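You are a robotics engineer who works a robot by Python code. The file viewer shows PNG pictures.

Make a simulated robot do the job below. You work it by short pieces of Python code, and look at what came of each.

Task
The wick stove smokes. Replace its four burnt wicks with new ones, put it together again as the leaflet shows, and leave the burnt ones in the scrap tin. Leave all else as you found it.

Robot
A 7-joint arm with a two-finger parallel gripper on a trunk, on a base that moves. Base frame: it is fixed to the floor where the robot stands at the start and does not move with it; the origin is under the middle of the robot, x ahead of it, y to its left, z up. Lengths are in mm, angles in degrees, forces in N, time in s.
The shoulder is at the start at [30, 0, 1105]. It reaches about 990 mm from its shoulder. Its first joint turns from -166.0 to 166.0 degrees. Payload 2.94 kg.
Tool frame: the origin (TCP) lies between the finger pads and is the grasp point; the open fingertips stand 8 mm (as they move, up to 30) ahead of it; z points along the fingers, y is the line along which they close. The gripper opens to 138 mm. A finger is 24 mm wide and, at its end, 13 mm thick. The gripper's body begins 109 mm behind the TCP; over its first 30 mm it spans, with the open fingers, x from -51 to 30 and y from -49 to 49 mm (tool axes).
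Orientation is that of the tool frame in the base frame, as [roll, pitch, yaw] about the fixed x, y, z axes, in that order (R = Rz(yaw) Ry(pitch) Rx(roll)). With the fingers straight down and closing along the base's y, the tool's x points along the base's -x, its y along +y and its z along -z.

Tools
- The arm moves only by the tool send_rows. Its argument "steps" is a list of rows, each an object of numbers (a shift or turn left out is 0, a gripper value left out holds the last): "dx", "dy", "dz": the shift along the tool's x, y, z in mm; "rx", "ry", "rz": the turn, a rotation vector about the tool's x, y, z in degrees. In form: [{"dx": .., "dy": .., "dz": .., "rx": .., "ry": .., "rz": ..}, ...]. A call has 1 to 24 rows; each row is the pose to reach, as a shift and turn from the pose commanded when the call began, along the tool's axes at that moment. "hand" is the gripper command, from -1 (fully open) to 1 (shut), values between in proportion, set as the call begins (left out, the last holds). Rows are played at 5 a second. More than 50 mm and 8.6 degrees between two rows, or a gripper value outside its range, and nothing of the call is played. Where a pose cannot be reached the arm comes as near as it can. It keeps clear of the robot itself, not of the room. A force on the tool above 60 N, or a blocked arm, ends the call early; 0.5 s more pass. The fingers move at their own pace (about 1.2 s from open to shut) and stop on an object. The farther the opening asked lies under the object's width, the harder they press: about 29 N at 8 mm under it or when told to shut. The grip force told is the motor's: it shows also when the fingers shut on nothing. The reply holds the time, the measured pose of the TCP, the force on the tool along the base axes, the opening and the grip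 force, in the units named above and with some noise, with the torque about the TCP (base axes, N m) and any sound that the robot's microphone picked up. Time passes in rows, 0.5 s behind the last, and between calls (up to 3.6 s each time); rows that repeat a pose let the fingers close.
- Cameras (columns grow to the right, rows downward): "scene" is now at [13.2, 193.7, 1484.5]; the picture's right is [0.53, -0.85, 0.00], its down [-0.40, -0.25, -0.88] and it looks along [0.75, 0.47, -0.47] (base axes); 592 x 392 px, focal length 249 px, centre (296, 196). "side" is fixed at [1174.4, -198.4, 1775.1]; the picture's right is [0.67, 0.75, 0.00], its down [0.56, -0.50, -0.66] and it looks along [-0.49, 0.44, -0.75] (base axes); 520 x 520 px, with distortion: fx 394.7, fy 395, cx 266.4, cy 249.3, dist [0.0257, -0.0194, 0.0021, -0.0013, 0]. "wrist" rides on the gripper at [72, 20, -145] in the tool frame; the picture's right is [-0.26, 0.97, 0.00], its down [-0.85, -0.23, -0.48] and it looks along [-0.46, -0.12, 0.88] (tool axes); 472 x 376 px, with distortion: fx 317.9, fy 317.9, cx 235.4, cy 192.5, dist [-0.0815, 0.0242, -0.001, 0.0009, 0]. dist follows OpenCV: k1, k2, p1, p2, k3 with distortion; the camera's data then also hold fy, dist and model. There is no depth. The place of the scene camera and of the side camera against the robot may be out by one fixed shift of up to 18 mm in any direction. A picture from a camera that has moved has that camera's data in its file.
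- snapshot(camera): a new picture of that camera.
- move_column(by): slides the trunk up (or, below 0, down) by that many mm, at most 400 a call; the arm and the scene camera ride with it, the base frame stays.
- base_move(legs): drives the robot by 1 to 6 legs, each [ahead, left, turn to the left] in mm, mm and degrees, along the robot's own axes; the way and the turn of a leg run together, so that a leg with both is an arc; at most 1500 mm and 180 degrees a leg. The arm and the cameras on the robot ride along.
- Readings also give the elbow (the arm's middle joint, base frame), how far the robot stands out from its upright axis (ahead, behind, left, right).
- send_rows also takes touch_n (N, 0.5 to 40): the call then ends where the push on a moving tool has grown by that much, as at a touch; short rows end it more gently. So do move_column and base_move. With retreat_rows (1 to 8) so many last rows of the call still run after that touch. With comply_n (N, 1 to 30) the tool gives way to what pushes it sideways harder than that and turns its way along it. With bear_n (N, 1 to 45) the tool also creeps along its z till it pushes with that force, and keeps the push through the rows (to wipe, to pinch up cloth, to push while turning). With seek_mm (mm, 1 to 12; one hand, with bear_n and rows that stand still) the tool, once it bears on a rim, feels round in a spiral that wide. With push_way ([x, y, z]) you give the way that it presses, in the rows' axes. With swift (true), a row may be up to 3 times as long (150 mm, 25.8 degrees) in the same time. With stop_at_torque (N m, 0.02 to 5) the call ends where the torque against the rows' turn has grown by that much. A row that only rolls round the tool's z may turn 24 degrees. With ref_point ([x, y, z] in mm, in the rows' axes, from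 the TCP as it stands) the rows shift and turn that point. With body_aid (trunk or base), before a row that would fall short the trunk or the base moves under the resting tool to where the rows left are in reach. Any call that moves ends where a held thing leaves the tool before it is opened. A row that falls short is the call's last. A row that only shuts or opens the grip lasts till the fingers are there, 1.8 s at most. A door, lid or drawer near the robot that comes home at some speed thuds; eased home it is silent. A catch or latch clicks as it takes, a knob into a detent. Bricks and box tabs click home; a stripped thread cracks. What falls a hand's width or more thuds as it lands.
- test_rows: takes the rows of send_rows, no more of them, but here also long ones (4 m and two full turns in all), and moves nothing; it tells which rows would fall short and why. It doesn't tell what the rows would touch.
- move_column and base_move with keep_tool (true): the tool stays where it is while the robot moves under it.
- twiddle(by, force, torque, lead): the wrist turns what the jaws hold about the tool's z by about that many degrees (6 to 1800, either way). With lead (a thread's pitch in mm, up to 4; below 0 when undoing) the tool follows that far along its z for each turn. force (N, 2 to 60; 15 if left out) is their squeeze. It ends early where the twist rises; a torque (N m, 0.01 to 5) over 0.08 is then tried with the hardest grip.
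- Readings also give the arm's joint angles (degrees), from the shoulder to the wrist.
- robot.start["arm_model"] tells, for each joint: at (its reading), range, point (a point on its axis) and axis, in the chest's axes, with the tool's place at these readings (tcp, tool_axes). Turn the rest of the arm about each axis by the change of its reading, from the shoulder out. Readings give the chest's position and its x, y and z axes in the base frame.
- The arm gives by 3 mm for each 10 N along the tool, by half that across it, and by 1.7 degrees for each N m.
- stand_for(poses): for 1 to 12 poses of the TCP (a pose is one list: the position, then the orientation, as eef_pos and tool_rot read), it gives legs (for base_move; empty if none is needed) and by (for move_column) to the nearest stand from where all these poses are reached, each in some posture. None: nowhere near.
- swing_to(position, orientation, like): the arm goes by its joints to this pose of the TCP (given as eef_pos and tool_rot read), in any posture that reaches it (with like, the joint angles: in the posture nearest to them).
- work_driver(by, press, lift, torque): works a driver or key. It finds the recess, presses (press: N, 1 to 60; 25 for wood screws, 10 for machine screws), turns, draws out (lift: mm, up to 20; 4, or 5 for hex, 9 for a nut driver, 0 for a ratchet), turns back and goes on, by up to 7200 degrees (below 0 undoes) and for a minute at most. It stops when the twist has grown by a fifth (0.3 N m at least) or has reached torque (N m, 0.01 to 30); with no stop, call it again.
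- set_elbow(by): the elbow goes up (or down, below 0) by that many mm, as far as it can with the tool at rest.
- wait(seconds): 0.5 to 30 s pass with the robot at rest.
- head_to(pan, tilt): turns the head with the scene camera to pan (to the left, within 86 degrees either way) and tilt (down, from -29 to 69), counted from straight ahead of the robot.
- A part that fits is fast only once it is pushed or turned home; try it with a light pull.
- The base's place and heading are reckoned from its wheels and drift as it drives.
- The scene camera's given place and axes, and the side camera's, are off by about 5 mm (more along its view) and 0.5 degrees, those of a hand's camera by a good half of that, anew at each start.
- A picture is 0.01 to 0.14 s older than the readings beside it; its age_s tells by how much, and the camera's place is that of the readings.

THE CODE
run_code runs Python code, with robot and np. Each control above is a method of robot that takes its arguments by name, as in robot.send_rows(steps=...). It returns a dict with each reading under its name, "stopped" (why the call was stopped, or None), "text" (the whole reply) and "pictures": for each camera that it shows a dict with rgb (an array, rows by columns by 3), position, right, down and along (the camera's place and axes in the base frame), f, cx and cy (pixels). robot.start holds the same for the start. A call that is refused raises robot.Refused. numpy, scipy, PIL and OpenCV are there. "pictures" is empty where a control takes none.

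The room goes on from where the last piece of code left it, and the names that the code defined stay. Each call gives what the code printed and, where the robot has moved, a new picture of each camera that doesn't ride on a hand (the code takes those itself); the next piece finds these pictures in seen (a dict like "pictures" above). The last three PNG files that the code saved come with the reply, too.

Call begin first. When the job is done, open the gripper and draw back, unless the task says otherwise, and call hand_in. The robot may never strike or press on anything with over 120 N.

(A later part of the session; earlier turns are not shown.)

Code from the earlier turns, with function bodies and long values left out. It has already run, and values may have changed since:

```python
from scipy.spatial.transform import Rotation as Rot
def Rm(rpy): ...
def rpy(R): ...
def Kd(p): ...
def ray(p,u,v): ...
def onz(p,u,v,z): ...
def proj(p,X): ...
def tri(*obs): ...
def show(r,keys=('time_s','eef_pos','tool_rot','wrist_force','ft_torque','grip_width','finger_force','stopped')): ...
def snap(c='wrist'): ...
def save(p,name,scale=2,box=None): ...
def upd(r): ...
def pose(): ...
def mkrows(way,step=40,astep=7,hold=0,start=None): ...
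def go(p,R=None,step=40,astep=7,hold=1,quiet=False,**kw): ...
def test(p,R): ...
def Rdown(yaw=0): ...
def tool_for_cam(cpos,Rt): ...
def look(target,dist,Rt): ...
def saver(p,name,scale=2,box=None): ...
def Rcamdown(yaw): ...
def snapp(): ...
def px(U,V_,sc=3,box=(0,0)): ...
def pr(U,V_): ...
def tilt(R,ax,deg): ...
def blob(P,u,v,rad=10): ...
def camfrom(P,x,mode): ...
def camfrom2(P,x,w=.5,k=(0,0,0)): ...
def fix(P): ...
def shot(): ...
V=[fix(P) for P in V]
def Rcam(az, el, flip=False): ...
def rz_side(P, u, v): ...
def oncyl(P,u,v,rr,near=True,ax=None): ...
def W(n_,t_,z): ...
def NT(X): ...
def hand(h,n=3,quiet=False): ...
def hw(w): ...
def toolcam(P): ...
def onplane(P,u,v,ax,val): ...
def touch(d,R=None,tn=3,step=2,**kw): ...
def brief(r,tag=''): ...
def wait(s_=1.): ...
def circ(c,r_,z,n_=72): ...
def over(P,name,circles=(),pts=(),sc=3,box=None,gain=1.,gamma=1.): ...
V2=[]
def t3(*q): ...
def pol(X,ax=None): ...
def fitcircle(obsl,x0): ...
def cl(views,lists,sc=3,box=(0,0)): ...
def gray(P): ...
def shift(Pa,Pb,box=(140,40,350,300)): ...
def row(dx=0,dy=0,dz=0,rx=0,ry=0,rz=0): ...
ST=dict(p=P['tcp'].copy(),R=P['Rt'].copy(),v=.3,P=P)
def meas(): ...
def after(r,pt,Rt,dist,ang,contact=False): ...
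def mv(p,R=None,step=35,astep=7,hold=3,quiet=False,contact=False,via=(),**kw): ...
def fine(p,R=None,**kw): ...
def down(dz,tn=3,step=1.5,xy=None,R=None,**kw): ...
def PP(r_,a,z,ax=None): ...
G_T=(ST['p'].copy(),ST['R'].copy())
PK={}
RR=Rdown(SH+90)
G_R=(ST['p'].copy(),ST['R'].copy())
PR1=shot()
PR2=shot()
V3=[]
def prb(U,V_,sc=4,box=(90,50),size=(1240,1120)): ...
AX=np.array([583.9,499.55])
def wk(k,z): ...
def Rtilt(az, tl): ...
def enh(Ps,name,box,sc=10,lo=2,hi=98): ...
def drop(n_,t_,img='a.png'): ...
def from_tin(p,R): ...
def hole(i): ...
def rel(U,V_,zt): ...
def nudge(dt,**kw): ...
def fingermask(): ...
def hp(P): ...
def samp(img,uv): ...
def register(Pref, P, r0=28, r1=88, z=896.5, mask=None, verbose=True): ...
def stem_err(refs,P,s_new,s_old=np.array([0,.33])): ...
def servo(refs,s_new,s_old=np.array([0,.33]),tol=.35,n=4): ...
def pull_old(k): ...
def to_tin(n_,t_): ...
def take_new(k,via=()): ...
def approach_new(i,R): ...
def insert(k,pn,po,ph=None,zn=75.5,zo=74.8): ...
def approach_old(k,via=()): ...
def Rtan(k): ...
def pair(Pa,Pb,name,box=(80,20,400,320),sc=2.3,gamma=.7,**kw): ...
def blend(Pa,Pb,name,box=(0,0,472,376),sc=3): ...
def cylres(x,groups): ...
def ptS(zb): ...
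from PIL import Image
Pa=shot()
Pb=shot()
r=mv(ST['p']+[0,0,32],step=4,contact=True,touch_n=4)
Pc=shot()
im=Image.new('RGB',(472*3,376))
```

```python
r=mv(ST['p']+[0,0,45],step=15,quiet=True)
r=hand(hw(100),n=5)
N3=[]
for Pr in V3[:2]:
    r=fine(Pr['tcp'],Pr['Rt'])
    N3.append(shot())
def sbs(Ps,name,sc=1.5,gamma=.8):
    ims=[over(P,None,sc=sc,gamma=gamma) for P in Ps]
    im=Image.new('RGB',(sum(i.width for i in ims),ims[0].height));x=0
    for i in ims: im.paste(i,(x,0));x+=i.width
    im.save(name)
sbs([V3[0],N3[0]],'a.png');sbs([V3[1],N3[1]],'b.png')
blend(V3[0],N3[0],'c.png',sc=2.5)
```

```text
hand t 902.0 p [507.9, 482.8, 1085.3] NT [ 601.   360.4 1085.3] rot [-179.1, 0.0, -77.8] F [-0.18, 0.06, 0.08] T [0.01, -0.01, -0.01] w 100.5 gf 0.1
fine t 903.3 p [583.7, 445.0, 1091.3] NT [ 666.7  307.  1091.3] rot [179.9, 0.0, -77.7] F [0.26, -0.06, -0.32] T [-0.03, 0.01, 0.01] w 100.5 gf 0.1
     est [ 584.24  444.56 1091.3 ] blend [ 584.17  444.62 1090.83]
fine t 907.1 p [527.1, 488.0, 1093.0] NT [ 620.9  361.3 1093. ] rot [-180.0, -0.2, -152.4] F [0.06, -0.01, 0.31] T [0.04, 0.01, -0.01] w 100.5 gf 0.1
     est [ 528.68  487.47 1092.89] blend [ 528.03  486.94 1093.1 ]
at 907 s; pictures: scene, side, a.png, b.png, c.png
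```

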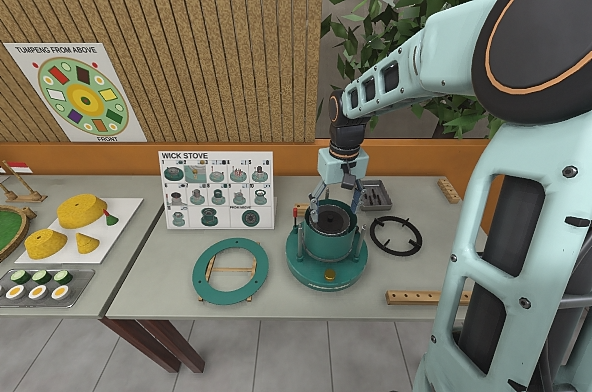

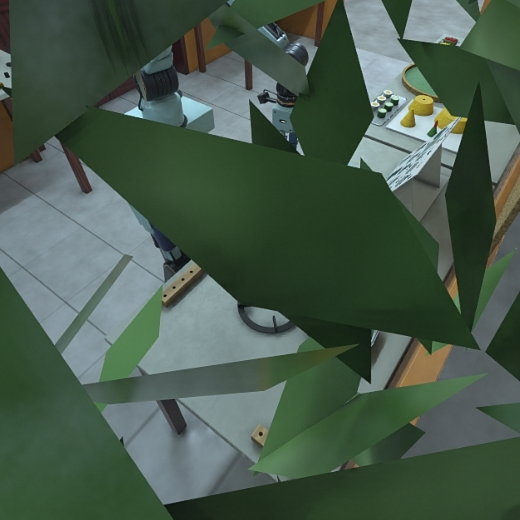

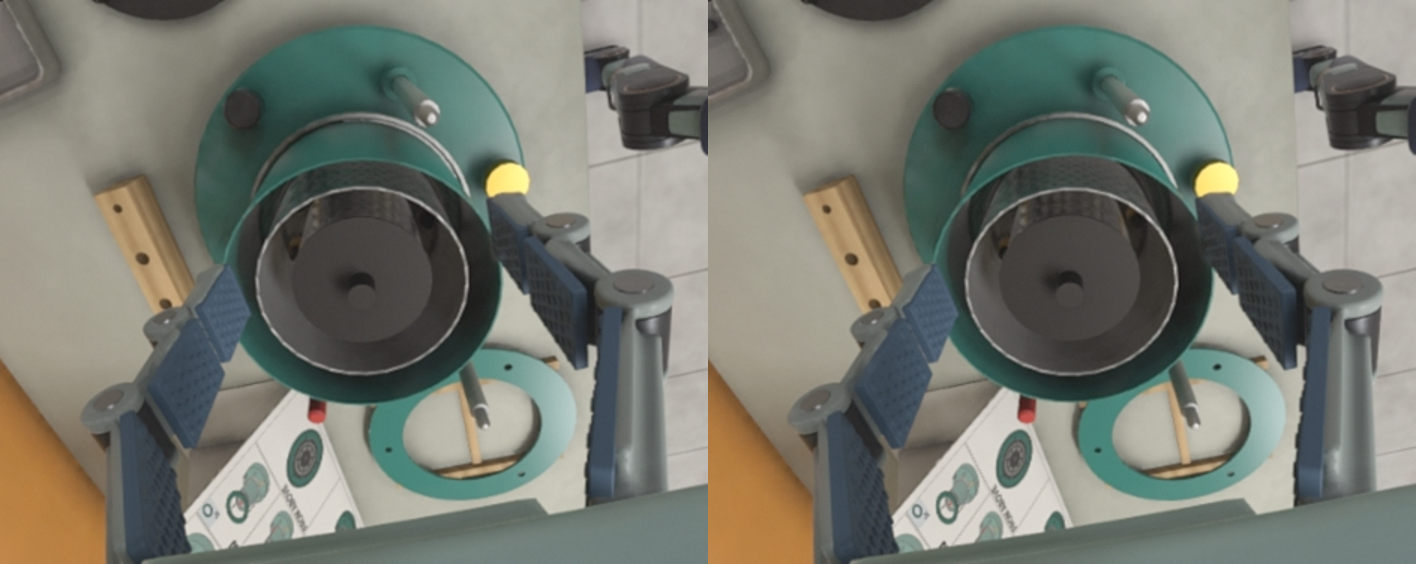

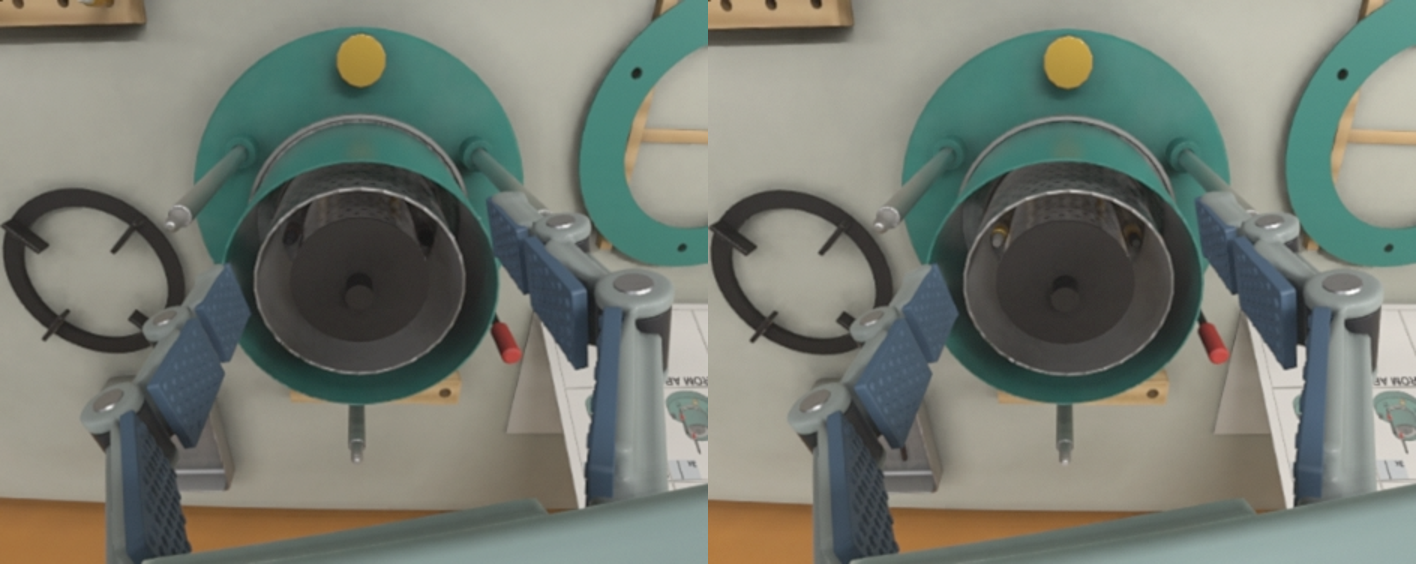

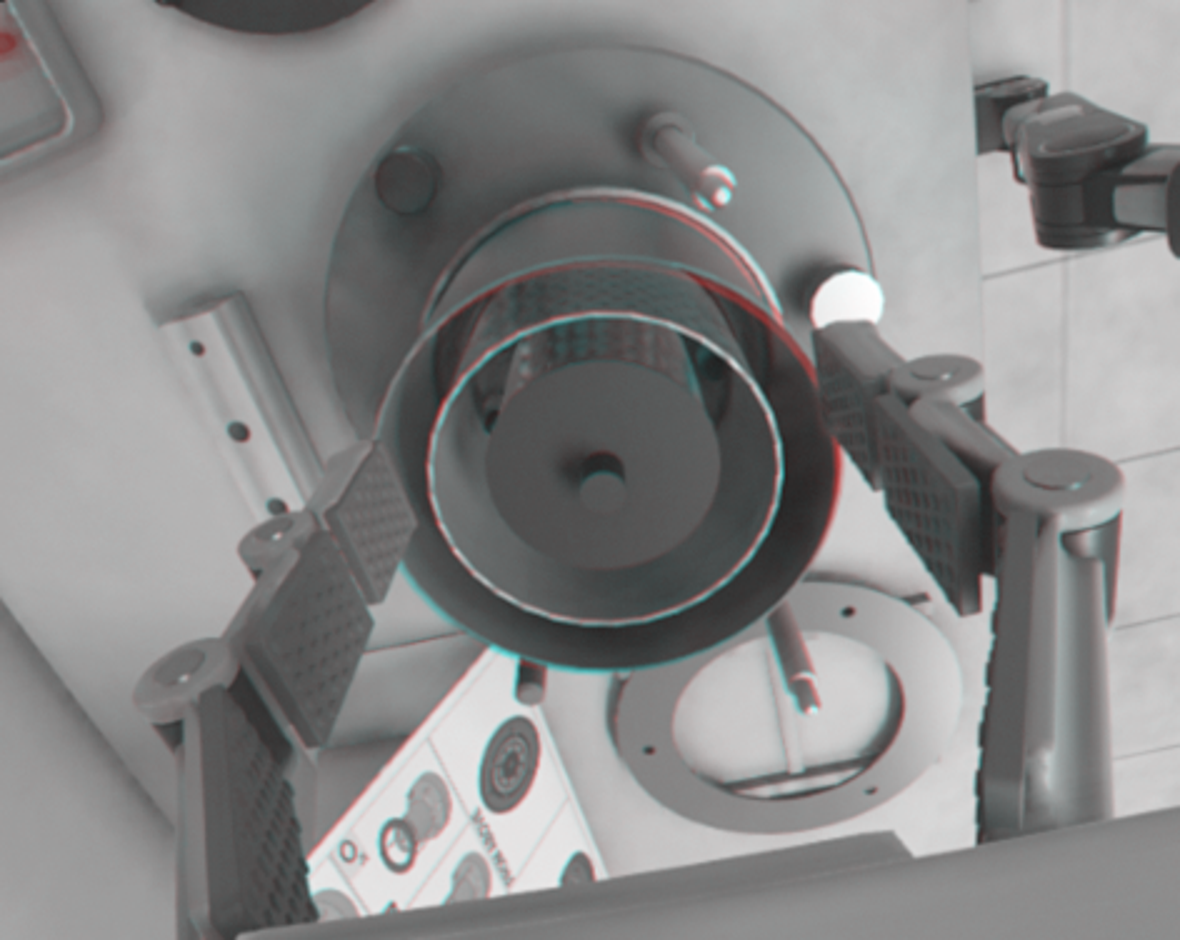

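```python
def pair(Pa,Pb,name,box,sc=4,gamma=.75,vert=True,**kw):
    ims=[over(P,None,sc=sc,gamma=gamma,box=box,**kw) for P in (Pa,Pb)]
    w,h=ims[0].size
    im=Image.new('RGB',(w,2*h) if vert else (2*w,h))
    im.paste(ims[0],(0,0));im.paste(ims[1],(0,h) if vert else (w,0));im.save(name)
pair(V3[1],N3[1],'a.png',(140,60,345,160),sc=6)
pair(V3[0],N3[0],'b.png',(140,60,345,160),sc=6)
blend(V3[1],N3[1],'c.png',sc=4,box=(110,20,380,320))
```

```text
at 907 s; pictures: a.png, b.png, c.png
```

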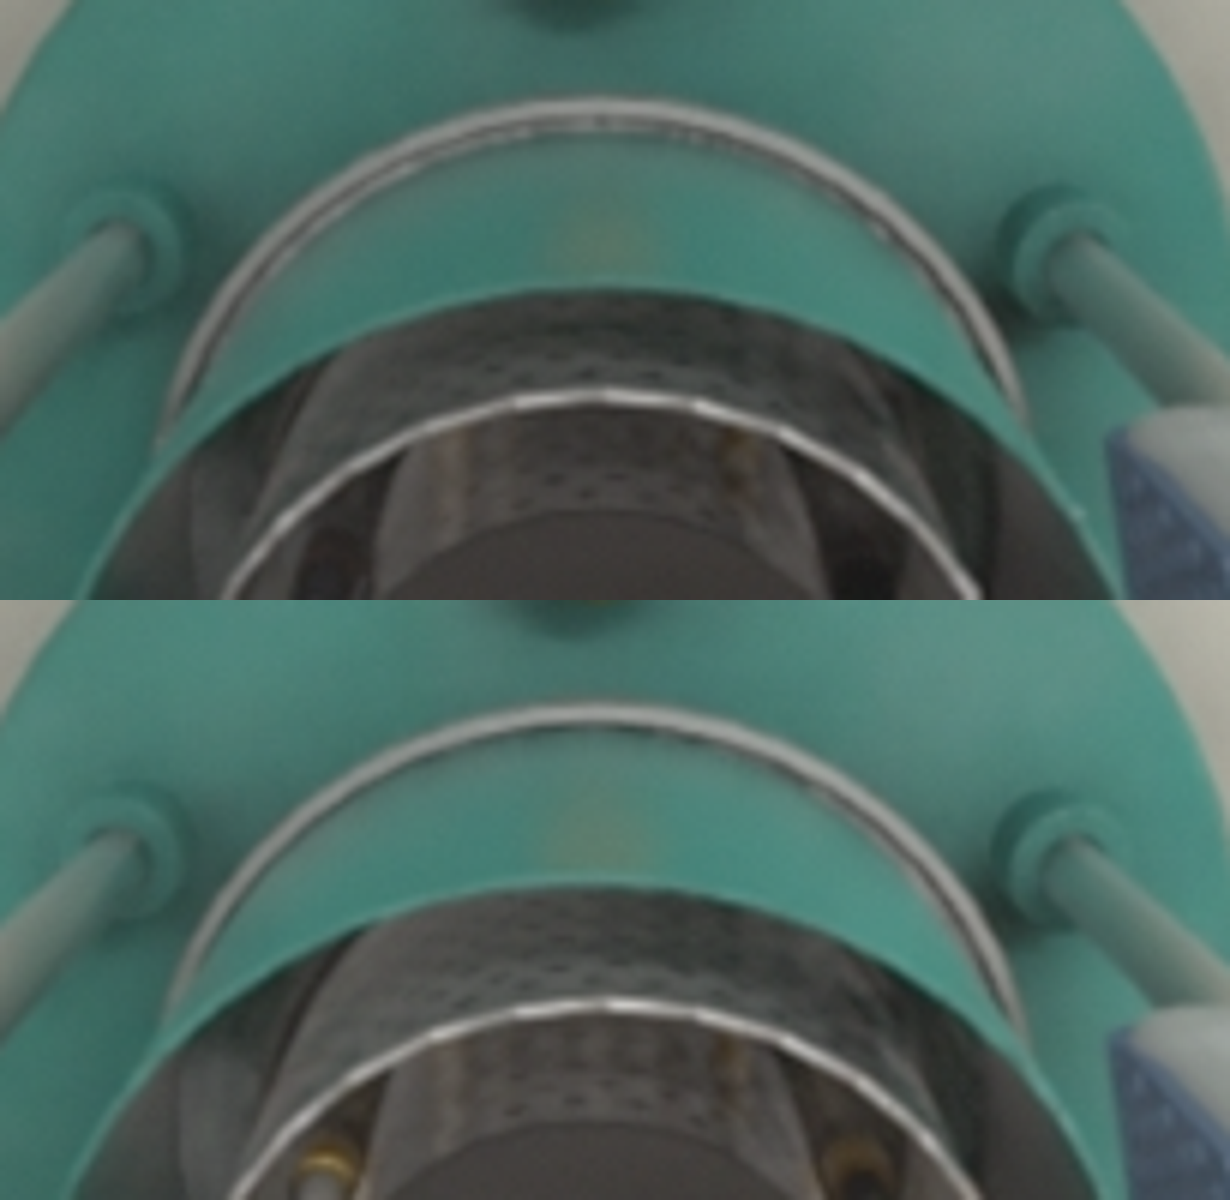

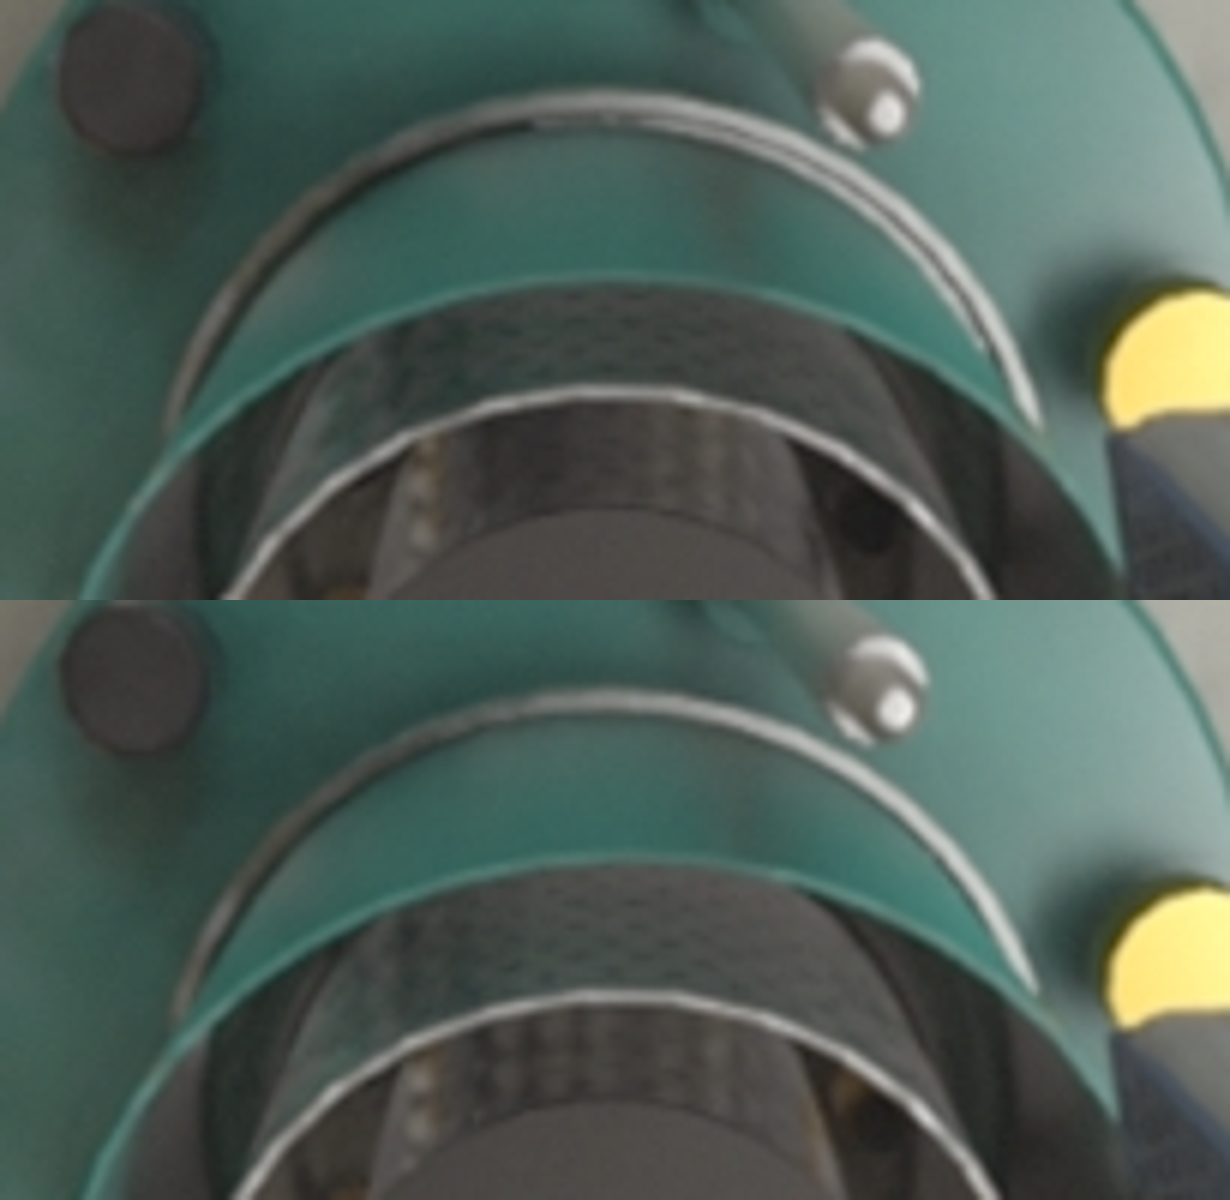

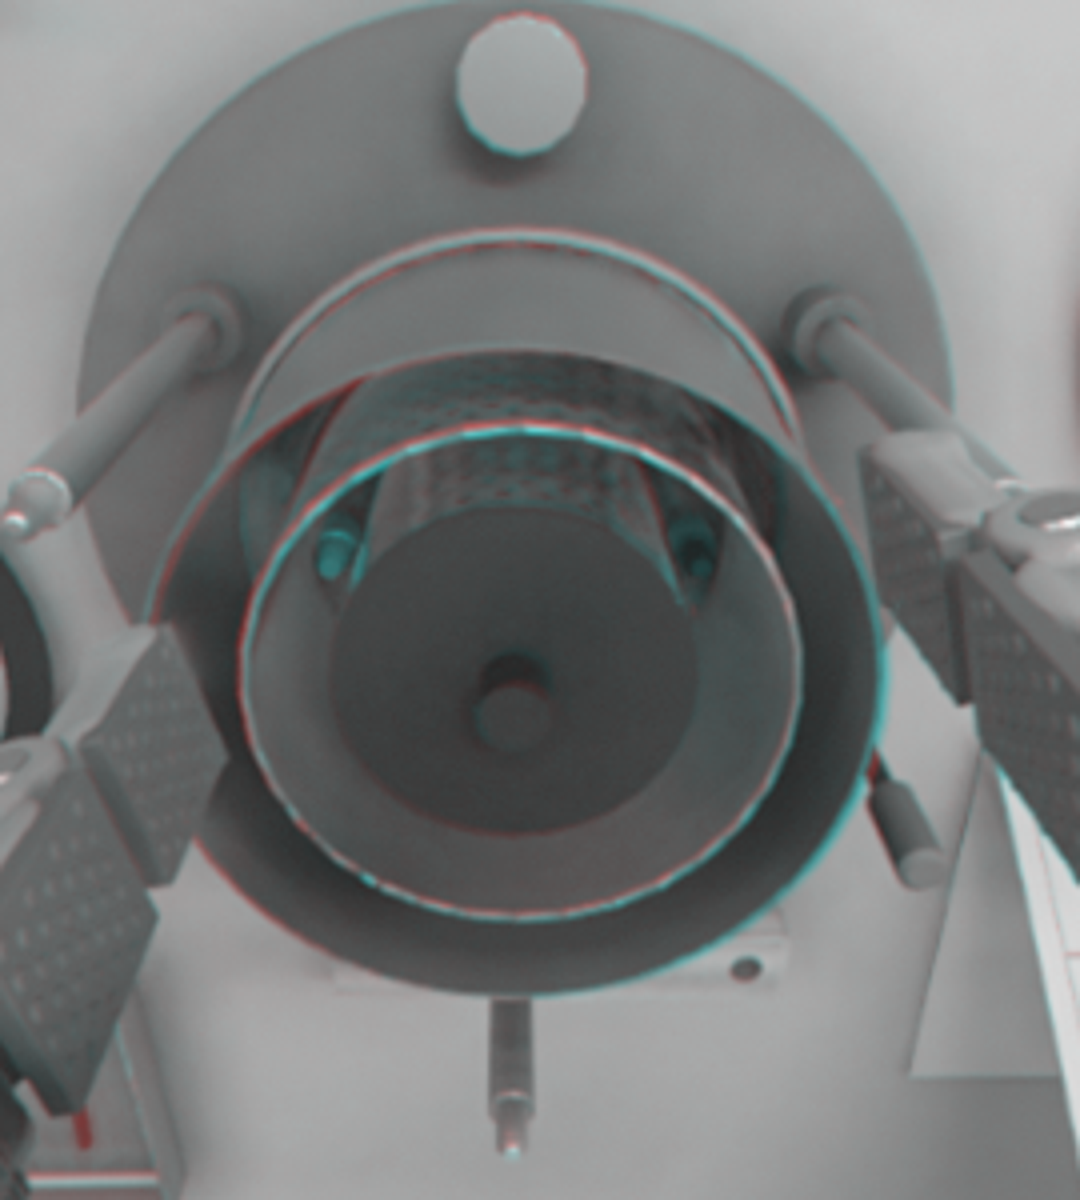

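```python
from scipy.optimize import least_squares
from scipy.ndimage import map_coordinates, gaussian_filter
def greenness(P):
    a=P['rgb'].astype(float); return gaussian_filter(a[...,1],0.6)
def rim_edge(P,r,z,angs,c=AX,rng=5,sign=+1):
    # inner edge of the shield's rim: dark inside -> bright outside
    g=greenness(P);out=[]
    for a in angs:
        rr=np.arange(r-rng,r+rng,.1)
        X=np.array([[c[0]+q*np.cos(np.radians(a)),c[1]+q*np.sin(np.radians(a)),z] for q in rr])
        u=proj(P,X);v=map_coordinates(g,[u[:,1],u[:,0]],order=1)
        d=np.gradient(gaussian_filter(v,3))*sign;i=d.argmax()
        out.append((a,rr[i],d[i]))
    return np.array(out)
angs=np.arange(0,360,15)
for k in (0,1):
    A=rim_edge(V3[k],77.5,1003,angs);B=rim_edge(N3[k],77.5,1003,angs)
    A2=rim_edge(V3[k],60,994,angs,rng=3);B2=rim_edge(N3[k],60,994,angs,rng=3)
    print('view',k)
    for a,b,a2,b2 in zip(A,B,A2,B2): print(int(a[0]),'shield %.1f %.1f d=%.1f (%.1f %.1f)'%(a[1],b[1],b[1]-a[1],a[2],b[2]),' outer %.1f %.1f d=%.1f'%(a2[1],b2[1],b2[1]-a2[1]))
over(N3[1],'a.png',sc=8,box=(170,120,320,200),gamma=.55,pts=[PP(52,a,915) for a in (102,282)])
```

```text
view 0
0 shield 80.6 80.2 d=-0.4 (0.2 0.1)  outer 61.2 59.8 d=-1.4
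15 shield 74.0 73.3 d=-0.7 (0.6 0.3)  outer 61.1 59.7 d=-1.4
30 shield 80.3 76.9 d=-3.4 (2.2 2.4)  outer 60.8 59.7 d=-1.1
45 shield 79.8 75.7 d=-4.1 (1.2 1.2)  outer 60.9 59.6 d=-1.3
60 shield 80.8 76.6 d=-4.2 (4.2 3.8)  outer 60.3 59.8 d=-0.5
75 shield 79.9 76.0 d=-3.9 (3.2 3.1)  outer 60.6 59.6 d=-1.0
90 shield 79.1 75.5 d=-3.6 (2.1 2.0)  outer 60.4 59.4 d=-1.0
105 shield 79.0 76.3 d=-2.7 (2.1 2.3)  outer 59.6 59.7 d=0.1
120 shield 78.5 76.4 d=-2.1 (2.3 2.7)  outer 59.5 59.6 d=0.1
135 shield 77.9 76.9 d=-1.0 (2.5 2.6)  outer 59.4 59.7 d=0.3
150 shield 77.4 77.4 d=0.0 (2.9 3.4)  outer 59.2 59.7 d=0.5
165 shield 77.7 78.6 d=0.9 (4.9 4.9)  outer 59.1 59.7 d=0.6
180 shield 77.5 79.2 d=1.7 (5.1 5.3)  outer 58.8 59.7 d=0.9
195 shield 75.3 75.7 d=0.4 (0.6 0.5)  outer 58.9 59.6 d=0.7
210 shield 76.4 76.7 d=0.3 (3.7 0.7)  outer 58.9 59.4 d=0.5
225 shield 76.5 79.8 d=3.3 (2.9 3.4)  outer 58.8 59.3 d=0.5
240 shield 76.5 79.7 d=3.2 (3.7 4.1)  outer 59.0 59.4 d=0.4
255 shield 76.6 79.6 d=3.0 (1.6 1.4)  outer 59.3 59.2 d=-0.1
270 shield 76.8 79.3 d=2.5 (1.7 1.9)  outer 59.4 59.3 d=-0.1
285 shield 77.0 79.0 d=2.0 (2.4 2.6)  outer 59.5 59.0 d=-0.5
300 shield 77.5 78.5 d=1.0 (3.1 3.2)  outer 59.8 59.0 d=-0.8
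315 shield 77.8 78.2 d=0.4 (2.2 2.1)  outer 60.2 59.3 d=-0.9
330 shield 77.9 77.3 d=-0.6 (1.4 1.3)  outer 60.7 59.5 d=-1.2
345 shield 79.9 80.0 d=0.1 (1.8 1.9)  outer 60.7 59.6 d=-1.1
view 1
0 shield 80.1 78.0 d=-2.1 (2.2 2.4)  outer 59.7 58.9 d=-0.8
15 shield 79.2 76.1 d=-3.1 (0.7 0.9)  outer 60.3 58.8 d=-1.5
30 shield 80.1 77.0 d=-3.1 (2.1 2.3)  outer 60.4 59.5 d=-0.9
45 shield 80.1 76.5 d=-3.6 (2.4 2.8)  outer 60.2 59.4 d=-0.8
60 shield 79.9 76.2 d=-3.7 (2.2 2.2)  outer 60.4 60.0 d=-0.4
75 shield 79.9 76.2 d=-3.7 (3.0 3.1)  outer 60.4 60.2 d=-0.2
90 shield 79.0 76.7 d=-2.3 (2.1 3.8)  outer 60.7 60.6 d=-0.1
105 shield 79.5 76.9 d=-2.6 (3.5 3.6)  outer 60.7 60.5 d=-0.2
120 shield 78.5 76.6 d=-1.9 (3.0 3.3)  outer 60.8 60.7 d=-0.1
135 shield 78.1 77.0 d=-1.1 (3.2 3.3)  outer 60.5 60.8 d=0.3
150 shield 77.6 77.5 d=-0.1 (3.3 2.9)  outer 60.1 60.6 d=0.5
165 shield 77.4 78.2 d=0.8 (3.6 4.4)  outer 59.8 60.2 d=0.4
180 shield 77.0 78.4 d=1.4 (3.8 4.1)  outer 59.6 60.2 d=0.6
195 shield 76.6 78.8 d=2.2 (2.6 2.9)  outer 59.5 59.7 d=0.2
210 shield 76.3 79.0 d=2.7 (2.6 2.6)  outer 58.9 59.6 d=0.7
225 shield 76.3 79.3 d=3.0 (3.4 4.0)  outer 58.9 59.4 d=0.5
240 shield 76.3 79.3 d=3.0 (2.1 2.5)  outer 58.9 59.0 d=0.1
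255 shield 76.3 79.6 d=3.3 (2.4 1.8)  outer 58.7 58.8 d=0.1
270 shield 77.2 79.2 d=2.0 (1.8 2.2)  outer 58.9 58.9 d=0.0
285 shield 81.1 79.9 d=-1.2 (0.1 0.2)  outer 58.9 58.8 d=-0.1
300 shield 76.2 73.0 d=-3.2 (0.2 0.4)  outer 58.9 58.3 d=-0.6
315 shield 79.0 79.7 d=0.7 (2.2 2.4)  outer 58.8 58.5 d=-0.3
330 shield 79.3 79.2 d=-0.1 (2.0 2.0)  outer 59.5 59.0 d=-0.5
345 shield 79.6 78.4 d=-1.2 (1.7 1.8)  outer 59.4 58.6 d=-0.8
at 907 s; pictures: a.png
```

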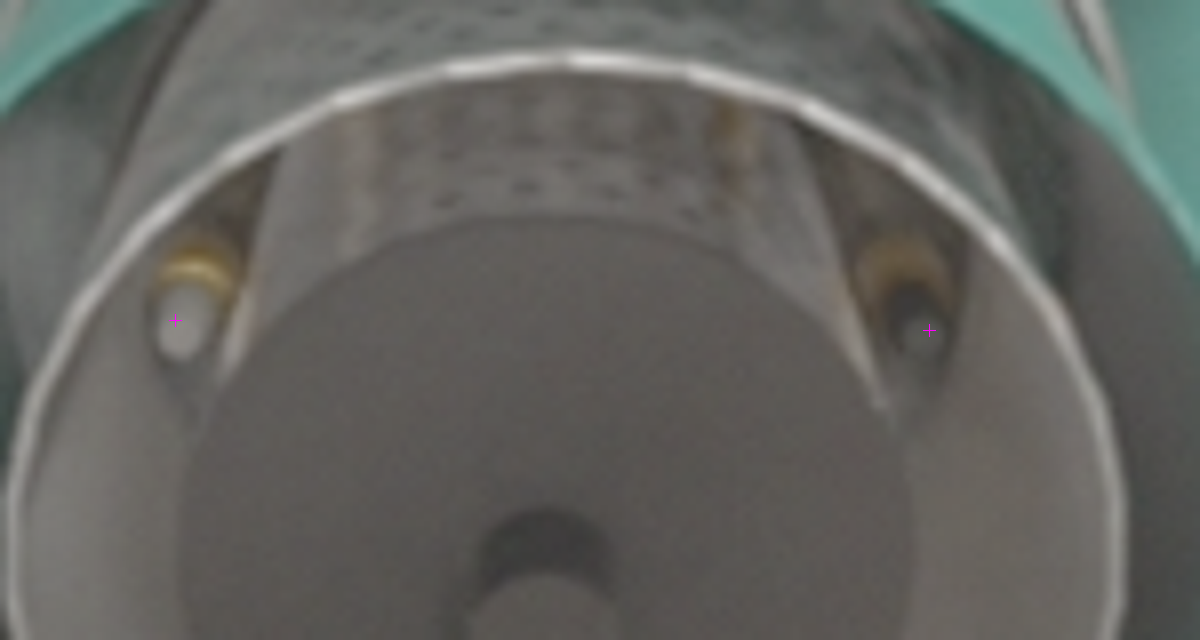

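```python
pR,RR_,Pr_hold=PK['ring']
print(type(PK['ring_open']))
Po=PK['ring_open'] if isinstance(PK['ring_open'],dict) else PK['ring_open'][-1]
print(Po['tcp'],Po['pose'][0])
r=mv([pR[0],pR[1],1095],RR,quiet=False)
r=hand(hw(54),n=4)
r=mv([pR[0],pR[1],890],RR)
Pn=shot()
sbs([Po,Pn],'a.png')
sbs([PR1,PR2],'b.png')
```

```text
<class 'dict'>
[359.04 779.96 835.38] [358.7 780.2 835.2]
mv t 910.0 p [354.7, 780.2, 1094.4] NT [ 516.4  684.  1094.4] rot [179.8, -0.1, -77.7] F [-0.1, 0.58, 0.08] T [0.0, 0.01, 0.02] w 100.5 gf 0.0
hand t 911.6 p [354.5, 780.3, 1094.4] NT [ 516.2  684.2 1094.4] rot [179.9, 0.0, -77.6] F [-0.16, -0.11, 0.04] T [0.02, 0.04, 0.0] w 53.7 gf 0.1
mv t 913.5 p [359.1, 782.0, 890.6] NT [521.  684.8 890.6] rot [179.9, -0.1, -77.6] F [0.18, 0.13, -0.44] T [-0.04, 0.03, -0.02] w 53.7 gf 0.1
at 914 s; pictures: scene, side, a.png, b.png
```

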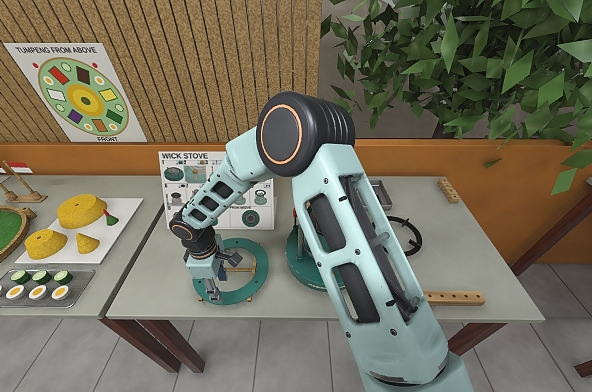

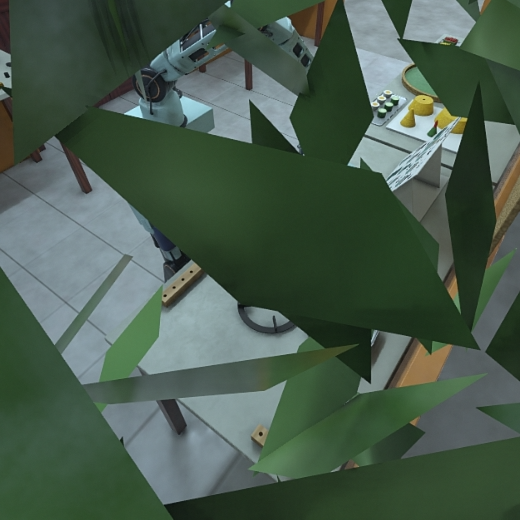

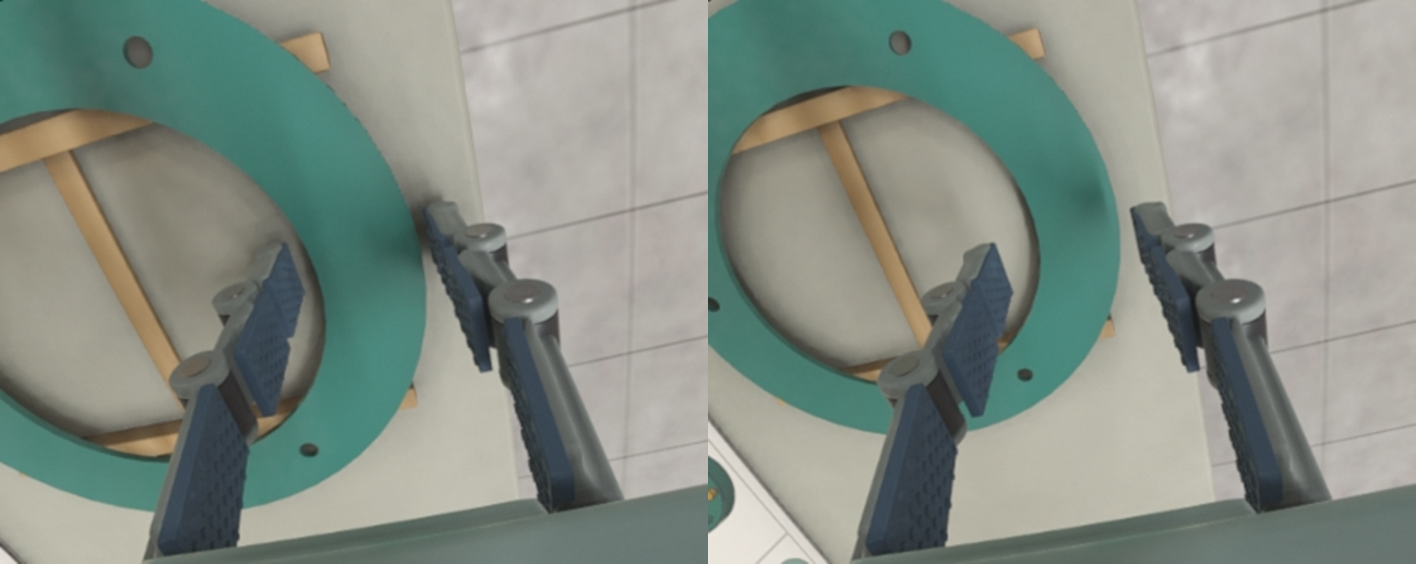

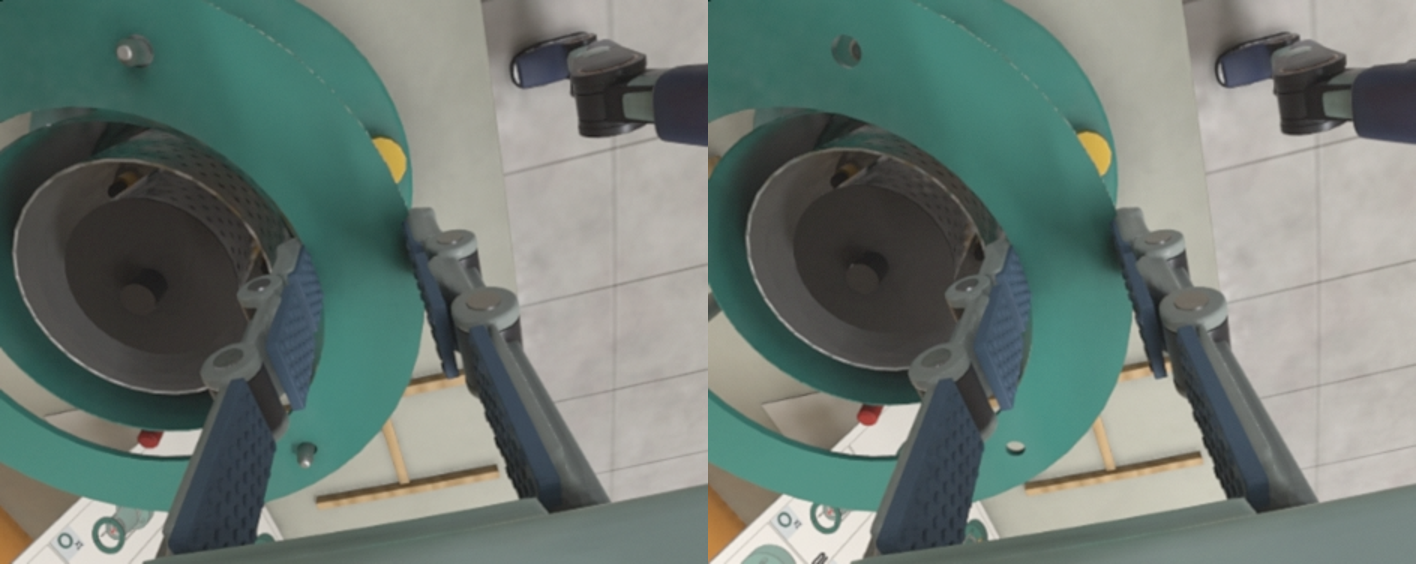

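```python
r=fine([358.6,780.1,853],RR)
r=mv([358.6,780.1,836.0],RR,step=3,touch_n=4)
Pn=shot();print(Pn['tcp'])
blend(Po,Pn,'a.png',sc=2.5)
blend(PR2,Pn,'b.png',sc=2.5)
```

```text
fine t 915.5 p [359.4, 780.2, 852.9] NT [520.9 683.  852.9] rot [179.9, -0.1, -77.6] F [0.16, 0.08, -0.3] T [0.0, -0.04, -0.02] w 53.7 gf 0.0
     est [358.98 780.09 853.07] blend [359.71 780.06 853.2 ]
mv t 917.5 p [357.3, 781.5, 837.0] NT [519.2 684.7 837. ] rot [179.9, 0.0, -77.6] F [-0.41, -0.19, -0.17] T [0.01, -0.02, -0.03] w 53.7 gf 0.1
[357.3  781.13 836.23]
at 918 s; pictures: scene, side, a.png, b.png
```

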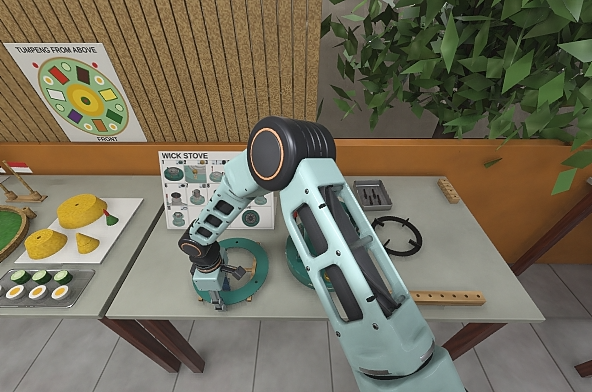

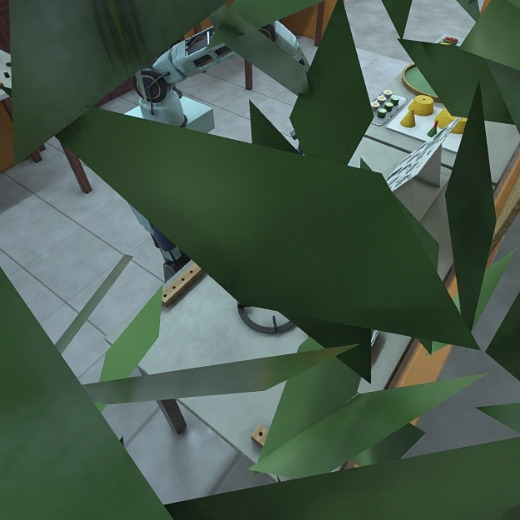

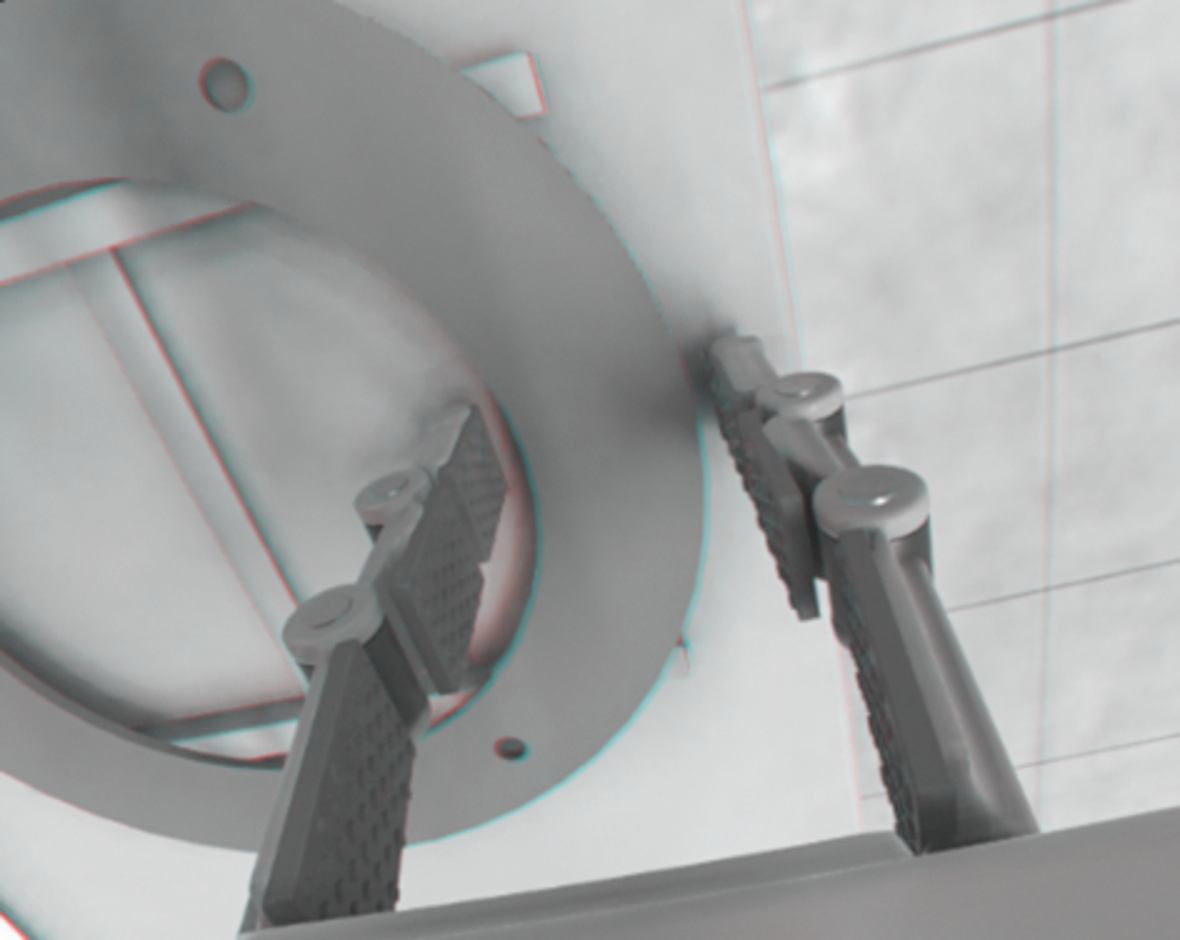

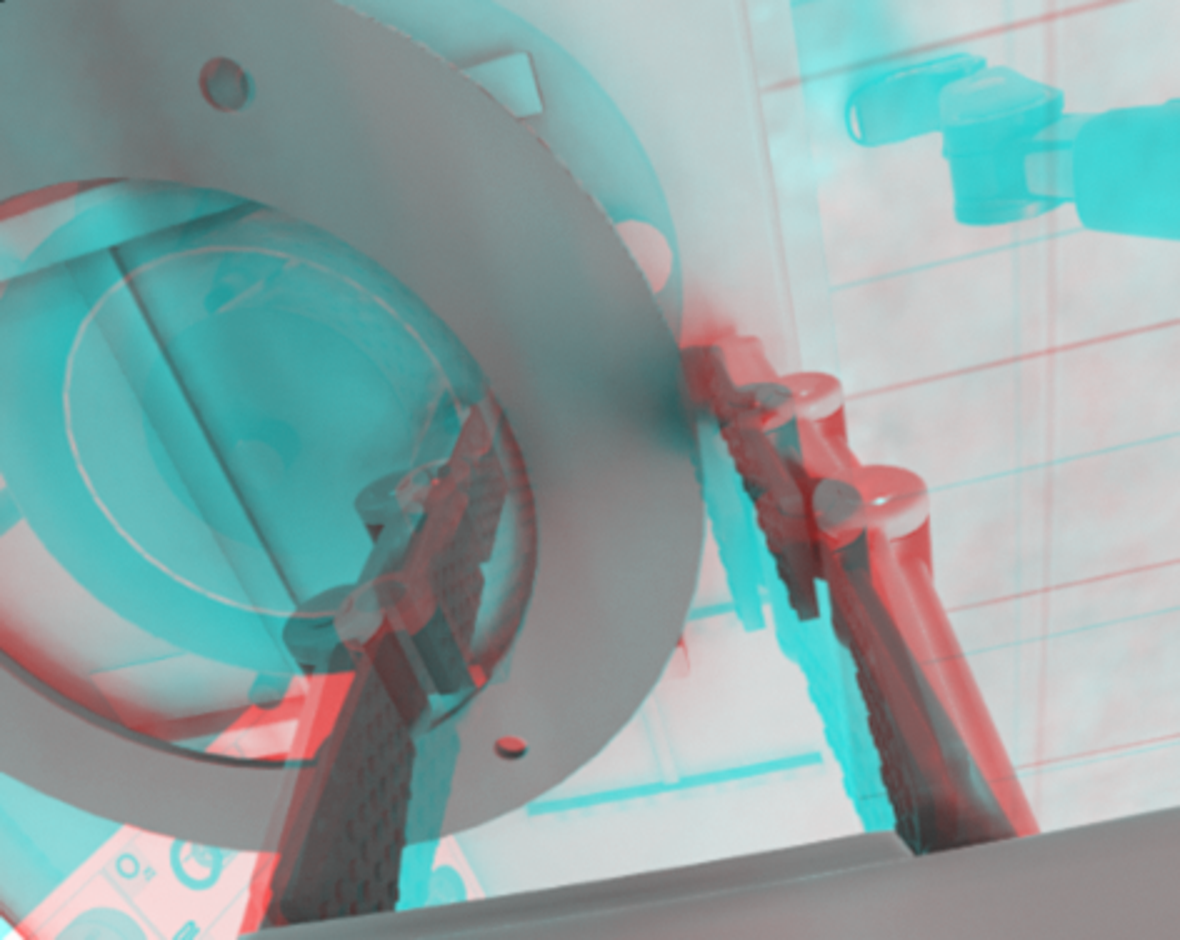

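```python
r=hand(1,n=6)
r=mv(ST['p']+[0,0,25],RR,step=4,contact=True)
r=wait(.8)
Ph=shot()
blend(PR2,Ph,'a.png',sc=2.5)
def hole(P,u0,rad=14):
    return None
pair(PR2,Ph,'b.png',(60,10,130,60),sc=8,vert=False)
pair(PR2,Ph,'c.png',(170,275,240,325),sc=8,vert=False)
```

```text
hand t 919.3 p [357.3, 781.5, 837.2] NT [519.2 684.7 837.2] rot [-180.0, 0.1, -77.6] F [0.28, 0.11, 0.2] T [0.19, 0.0, -0.06] w 36.2 gf 28.3
mv t 921.4 p [356.3, 780.3, 860.8] NT [517.9 683.8 860.8] rot [179.8, 0.0, -77.6] F [-0.09, -0.01, -3.22] T [-0.06, 0.32, -0.01] w 36.2 gf 28.8
wait t 922.2 p [356.3, 780.3, 860.7] NT [517.9 683.8 860.7] rot [179.8, 0.0, -77.6] F [-0.19, -0.15, -3.23] T [-0.04, 0.29, 0.03] w 36.2 gf 28.7
at 922 s; pictures: scene, side, a.png, b.png, c.png
```

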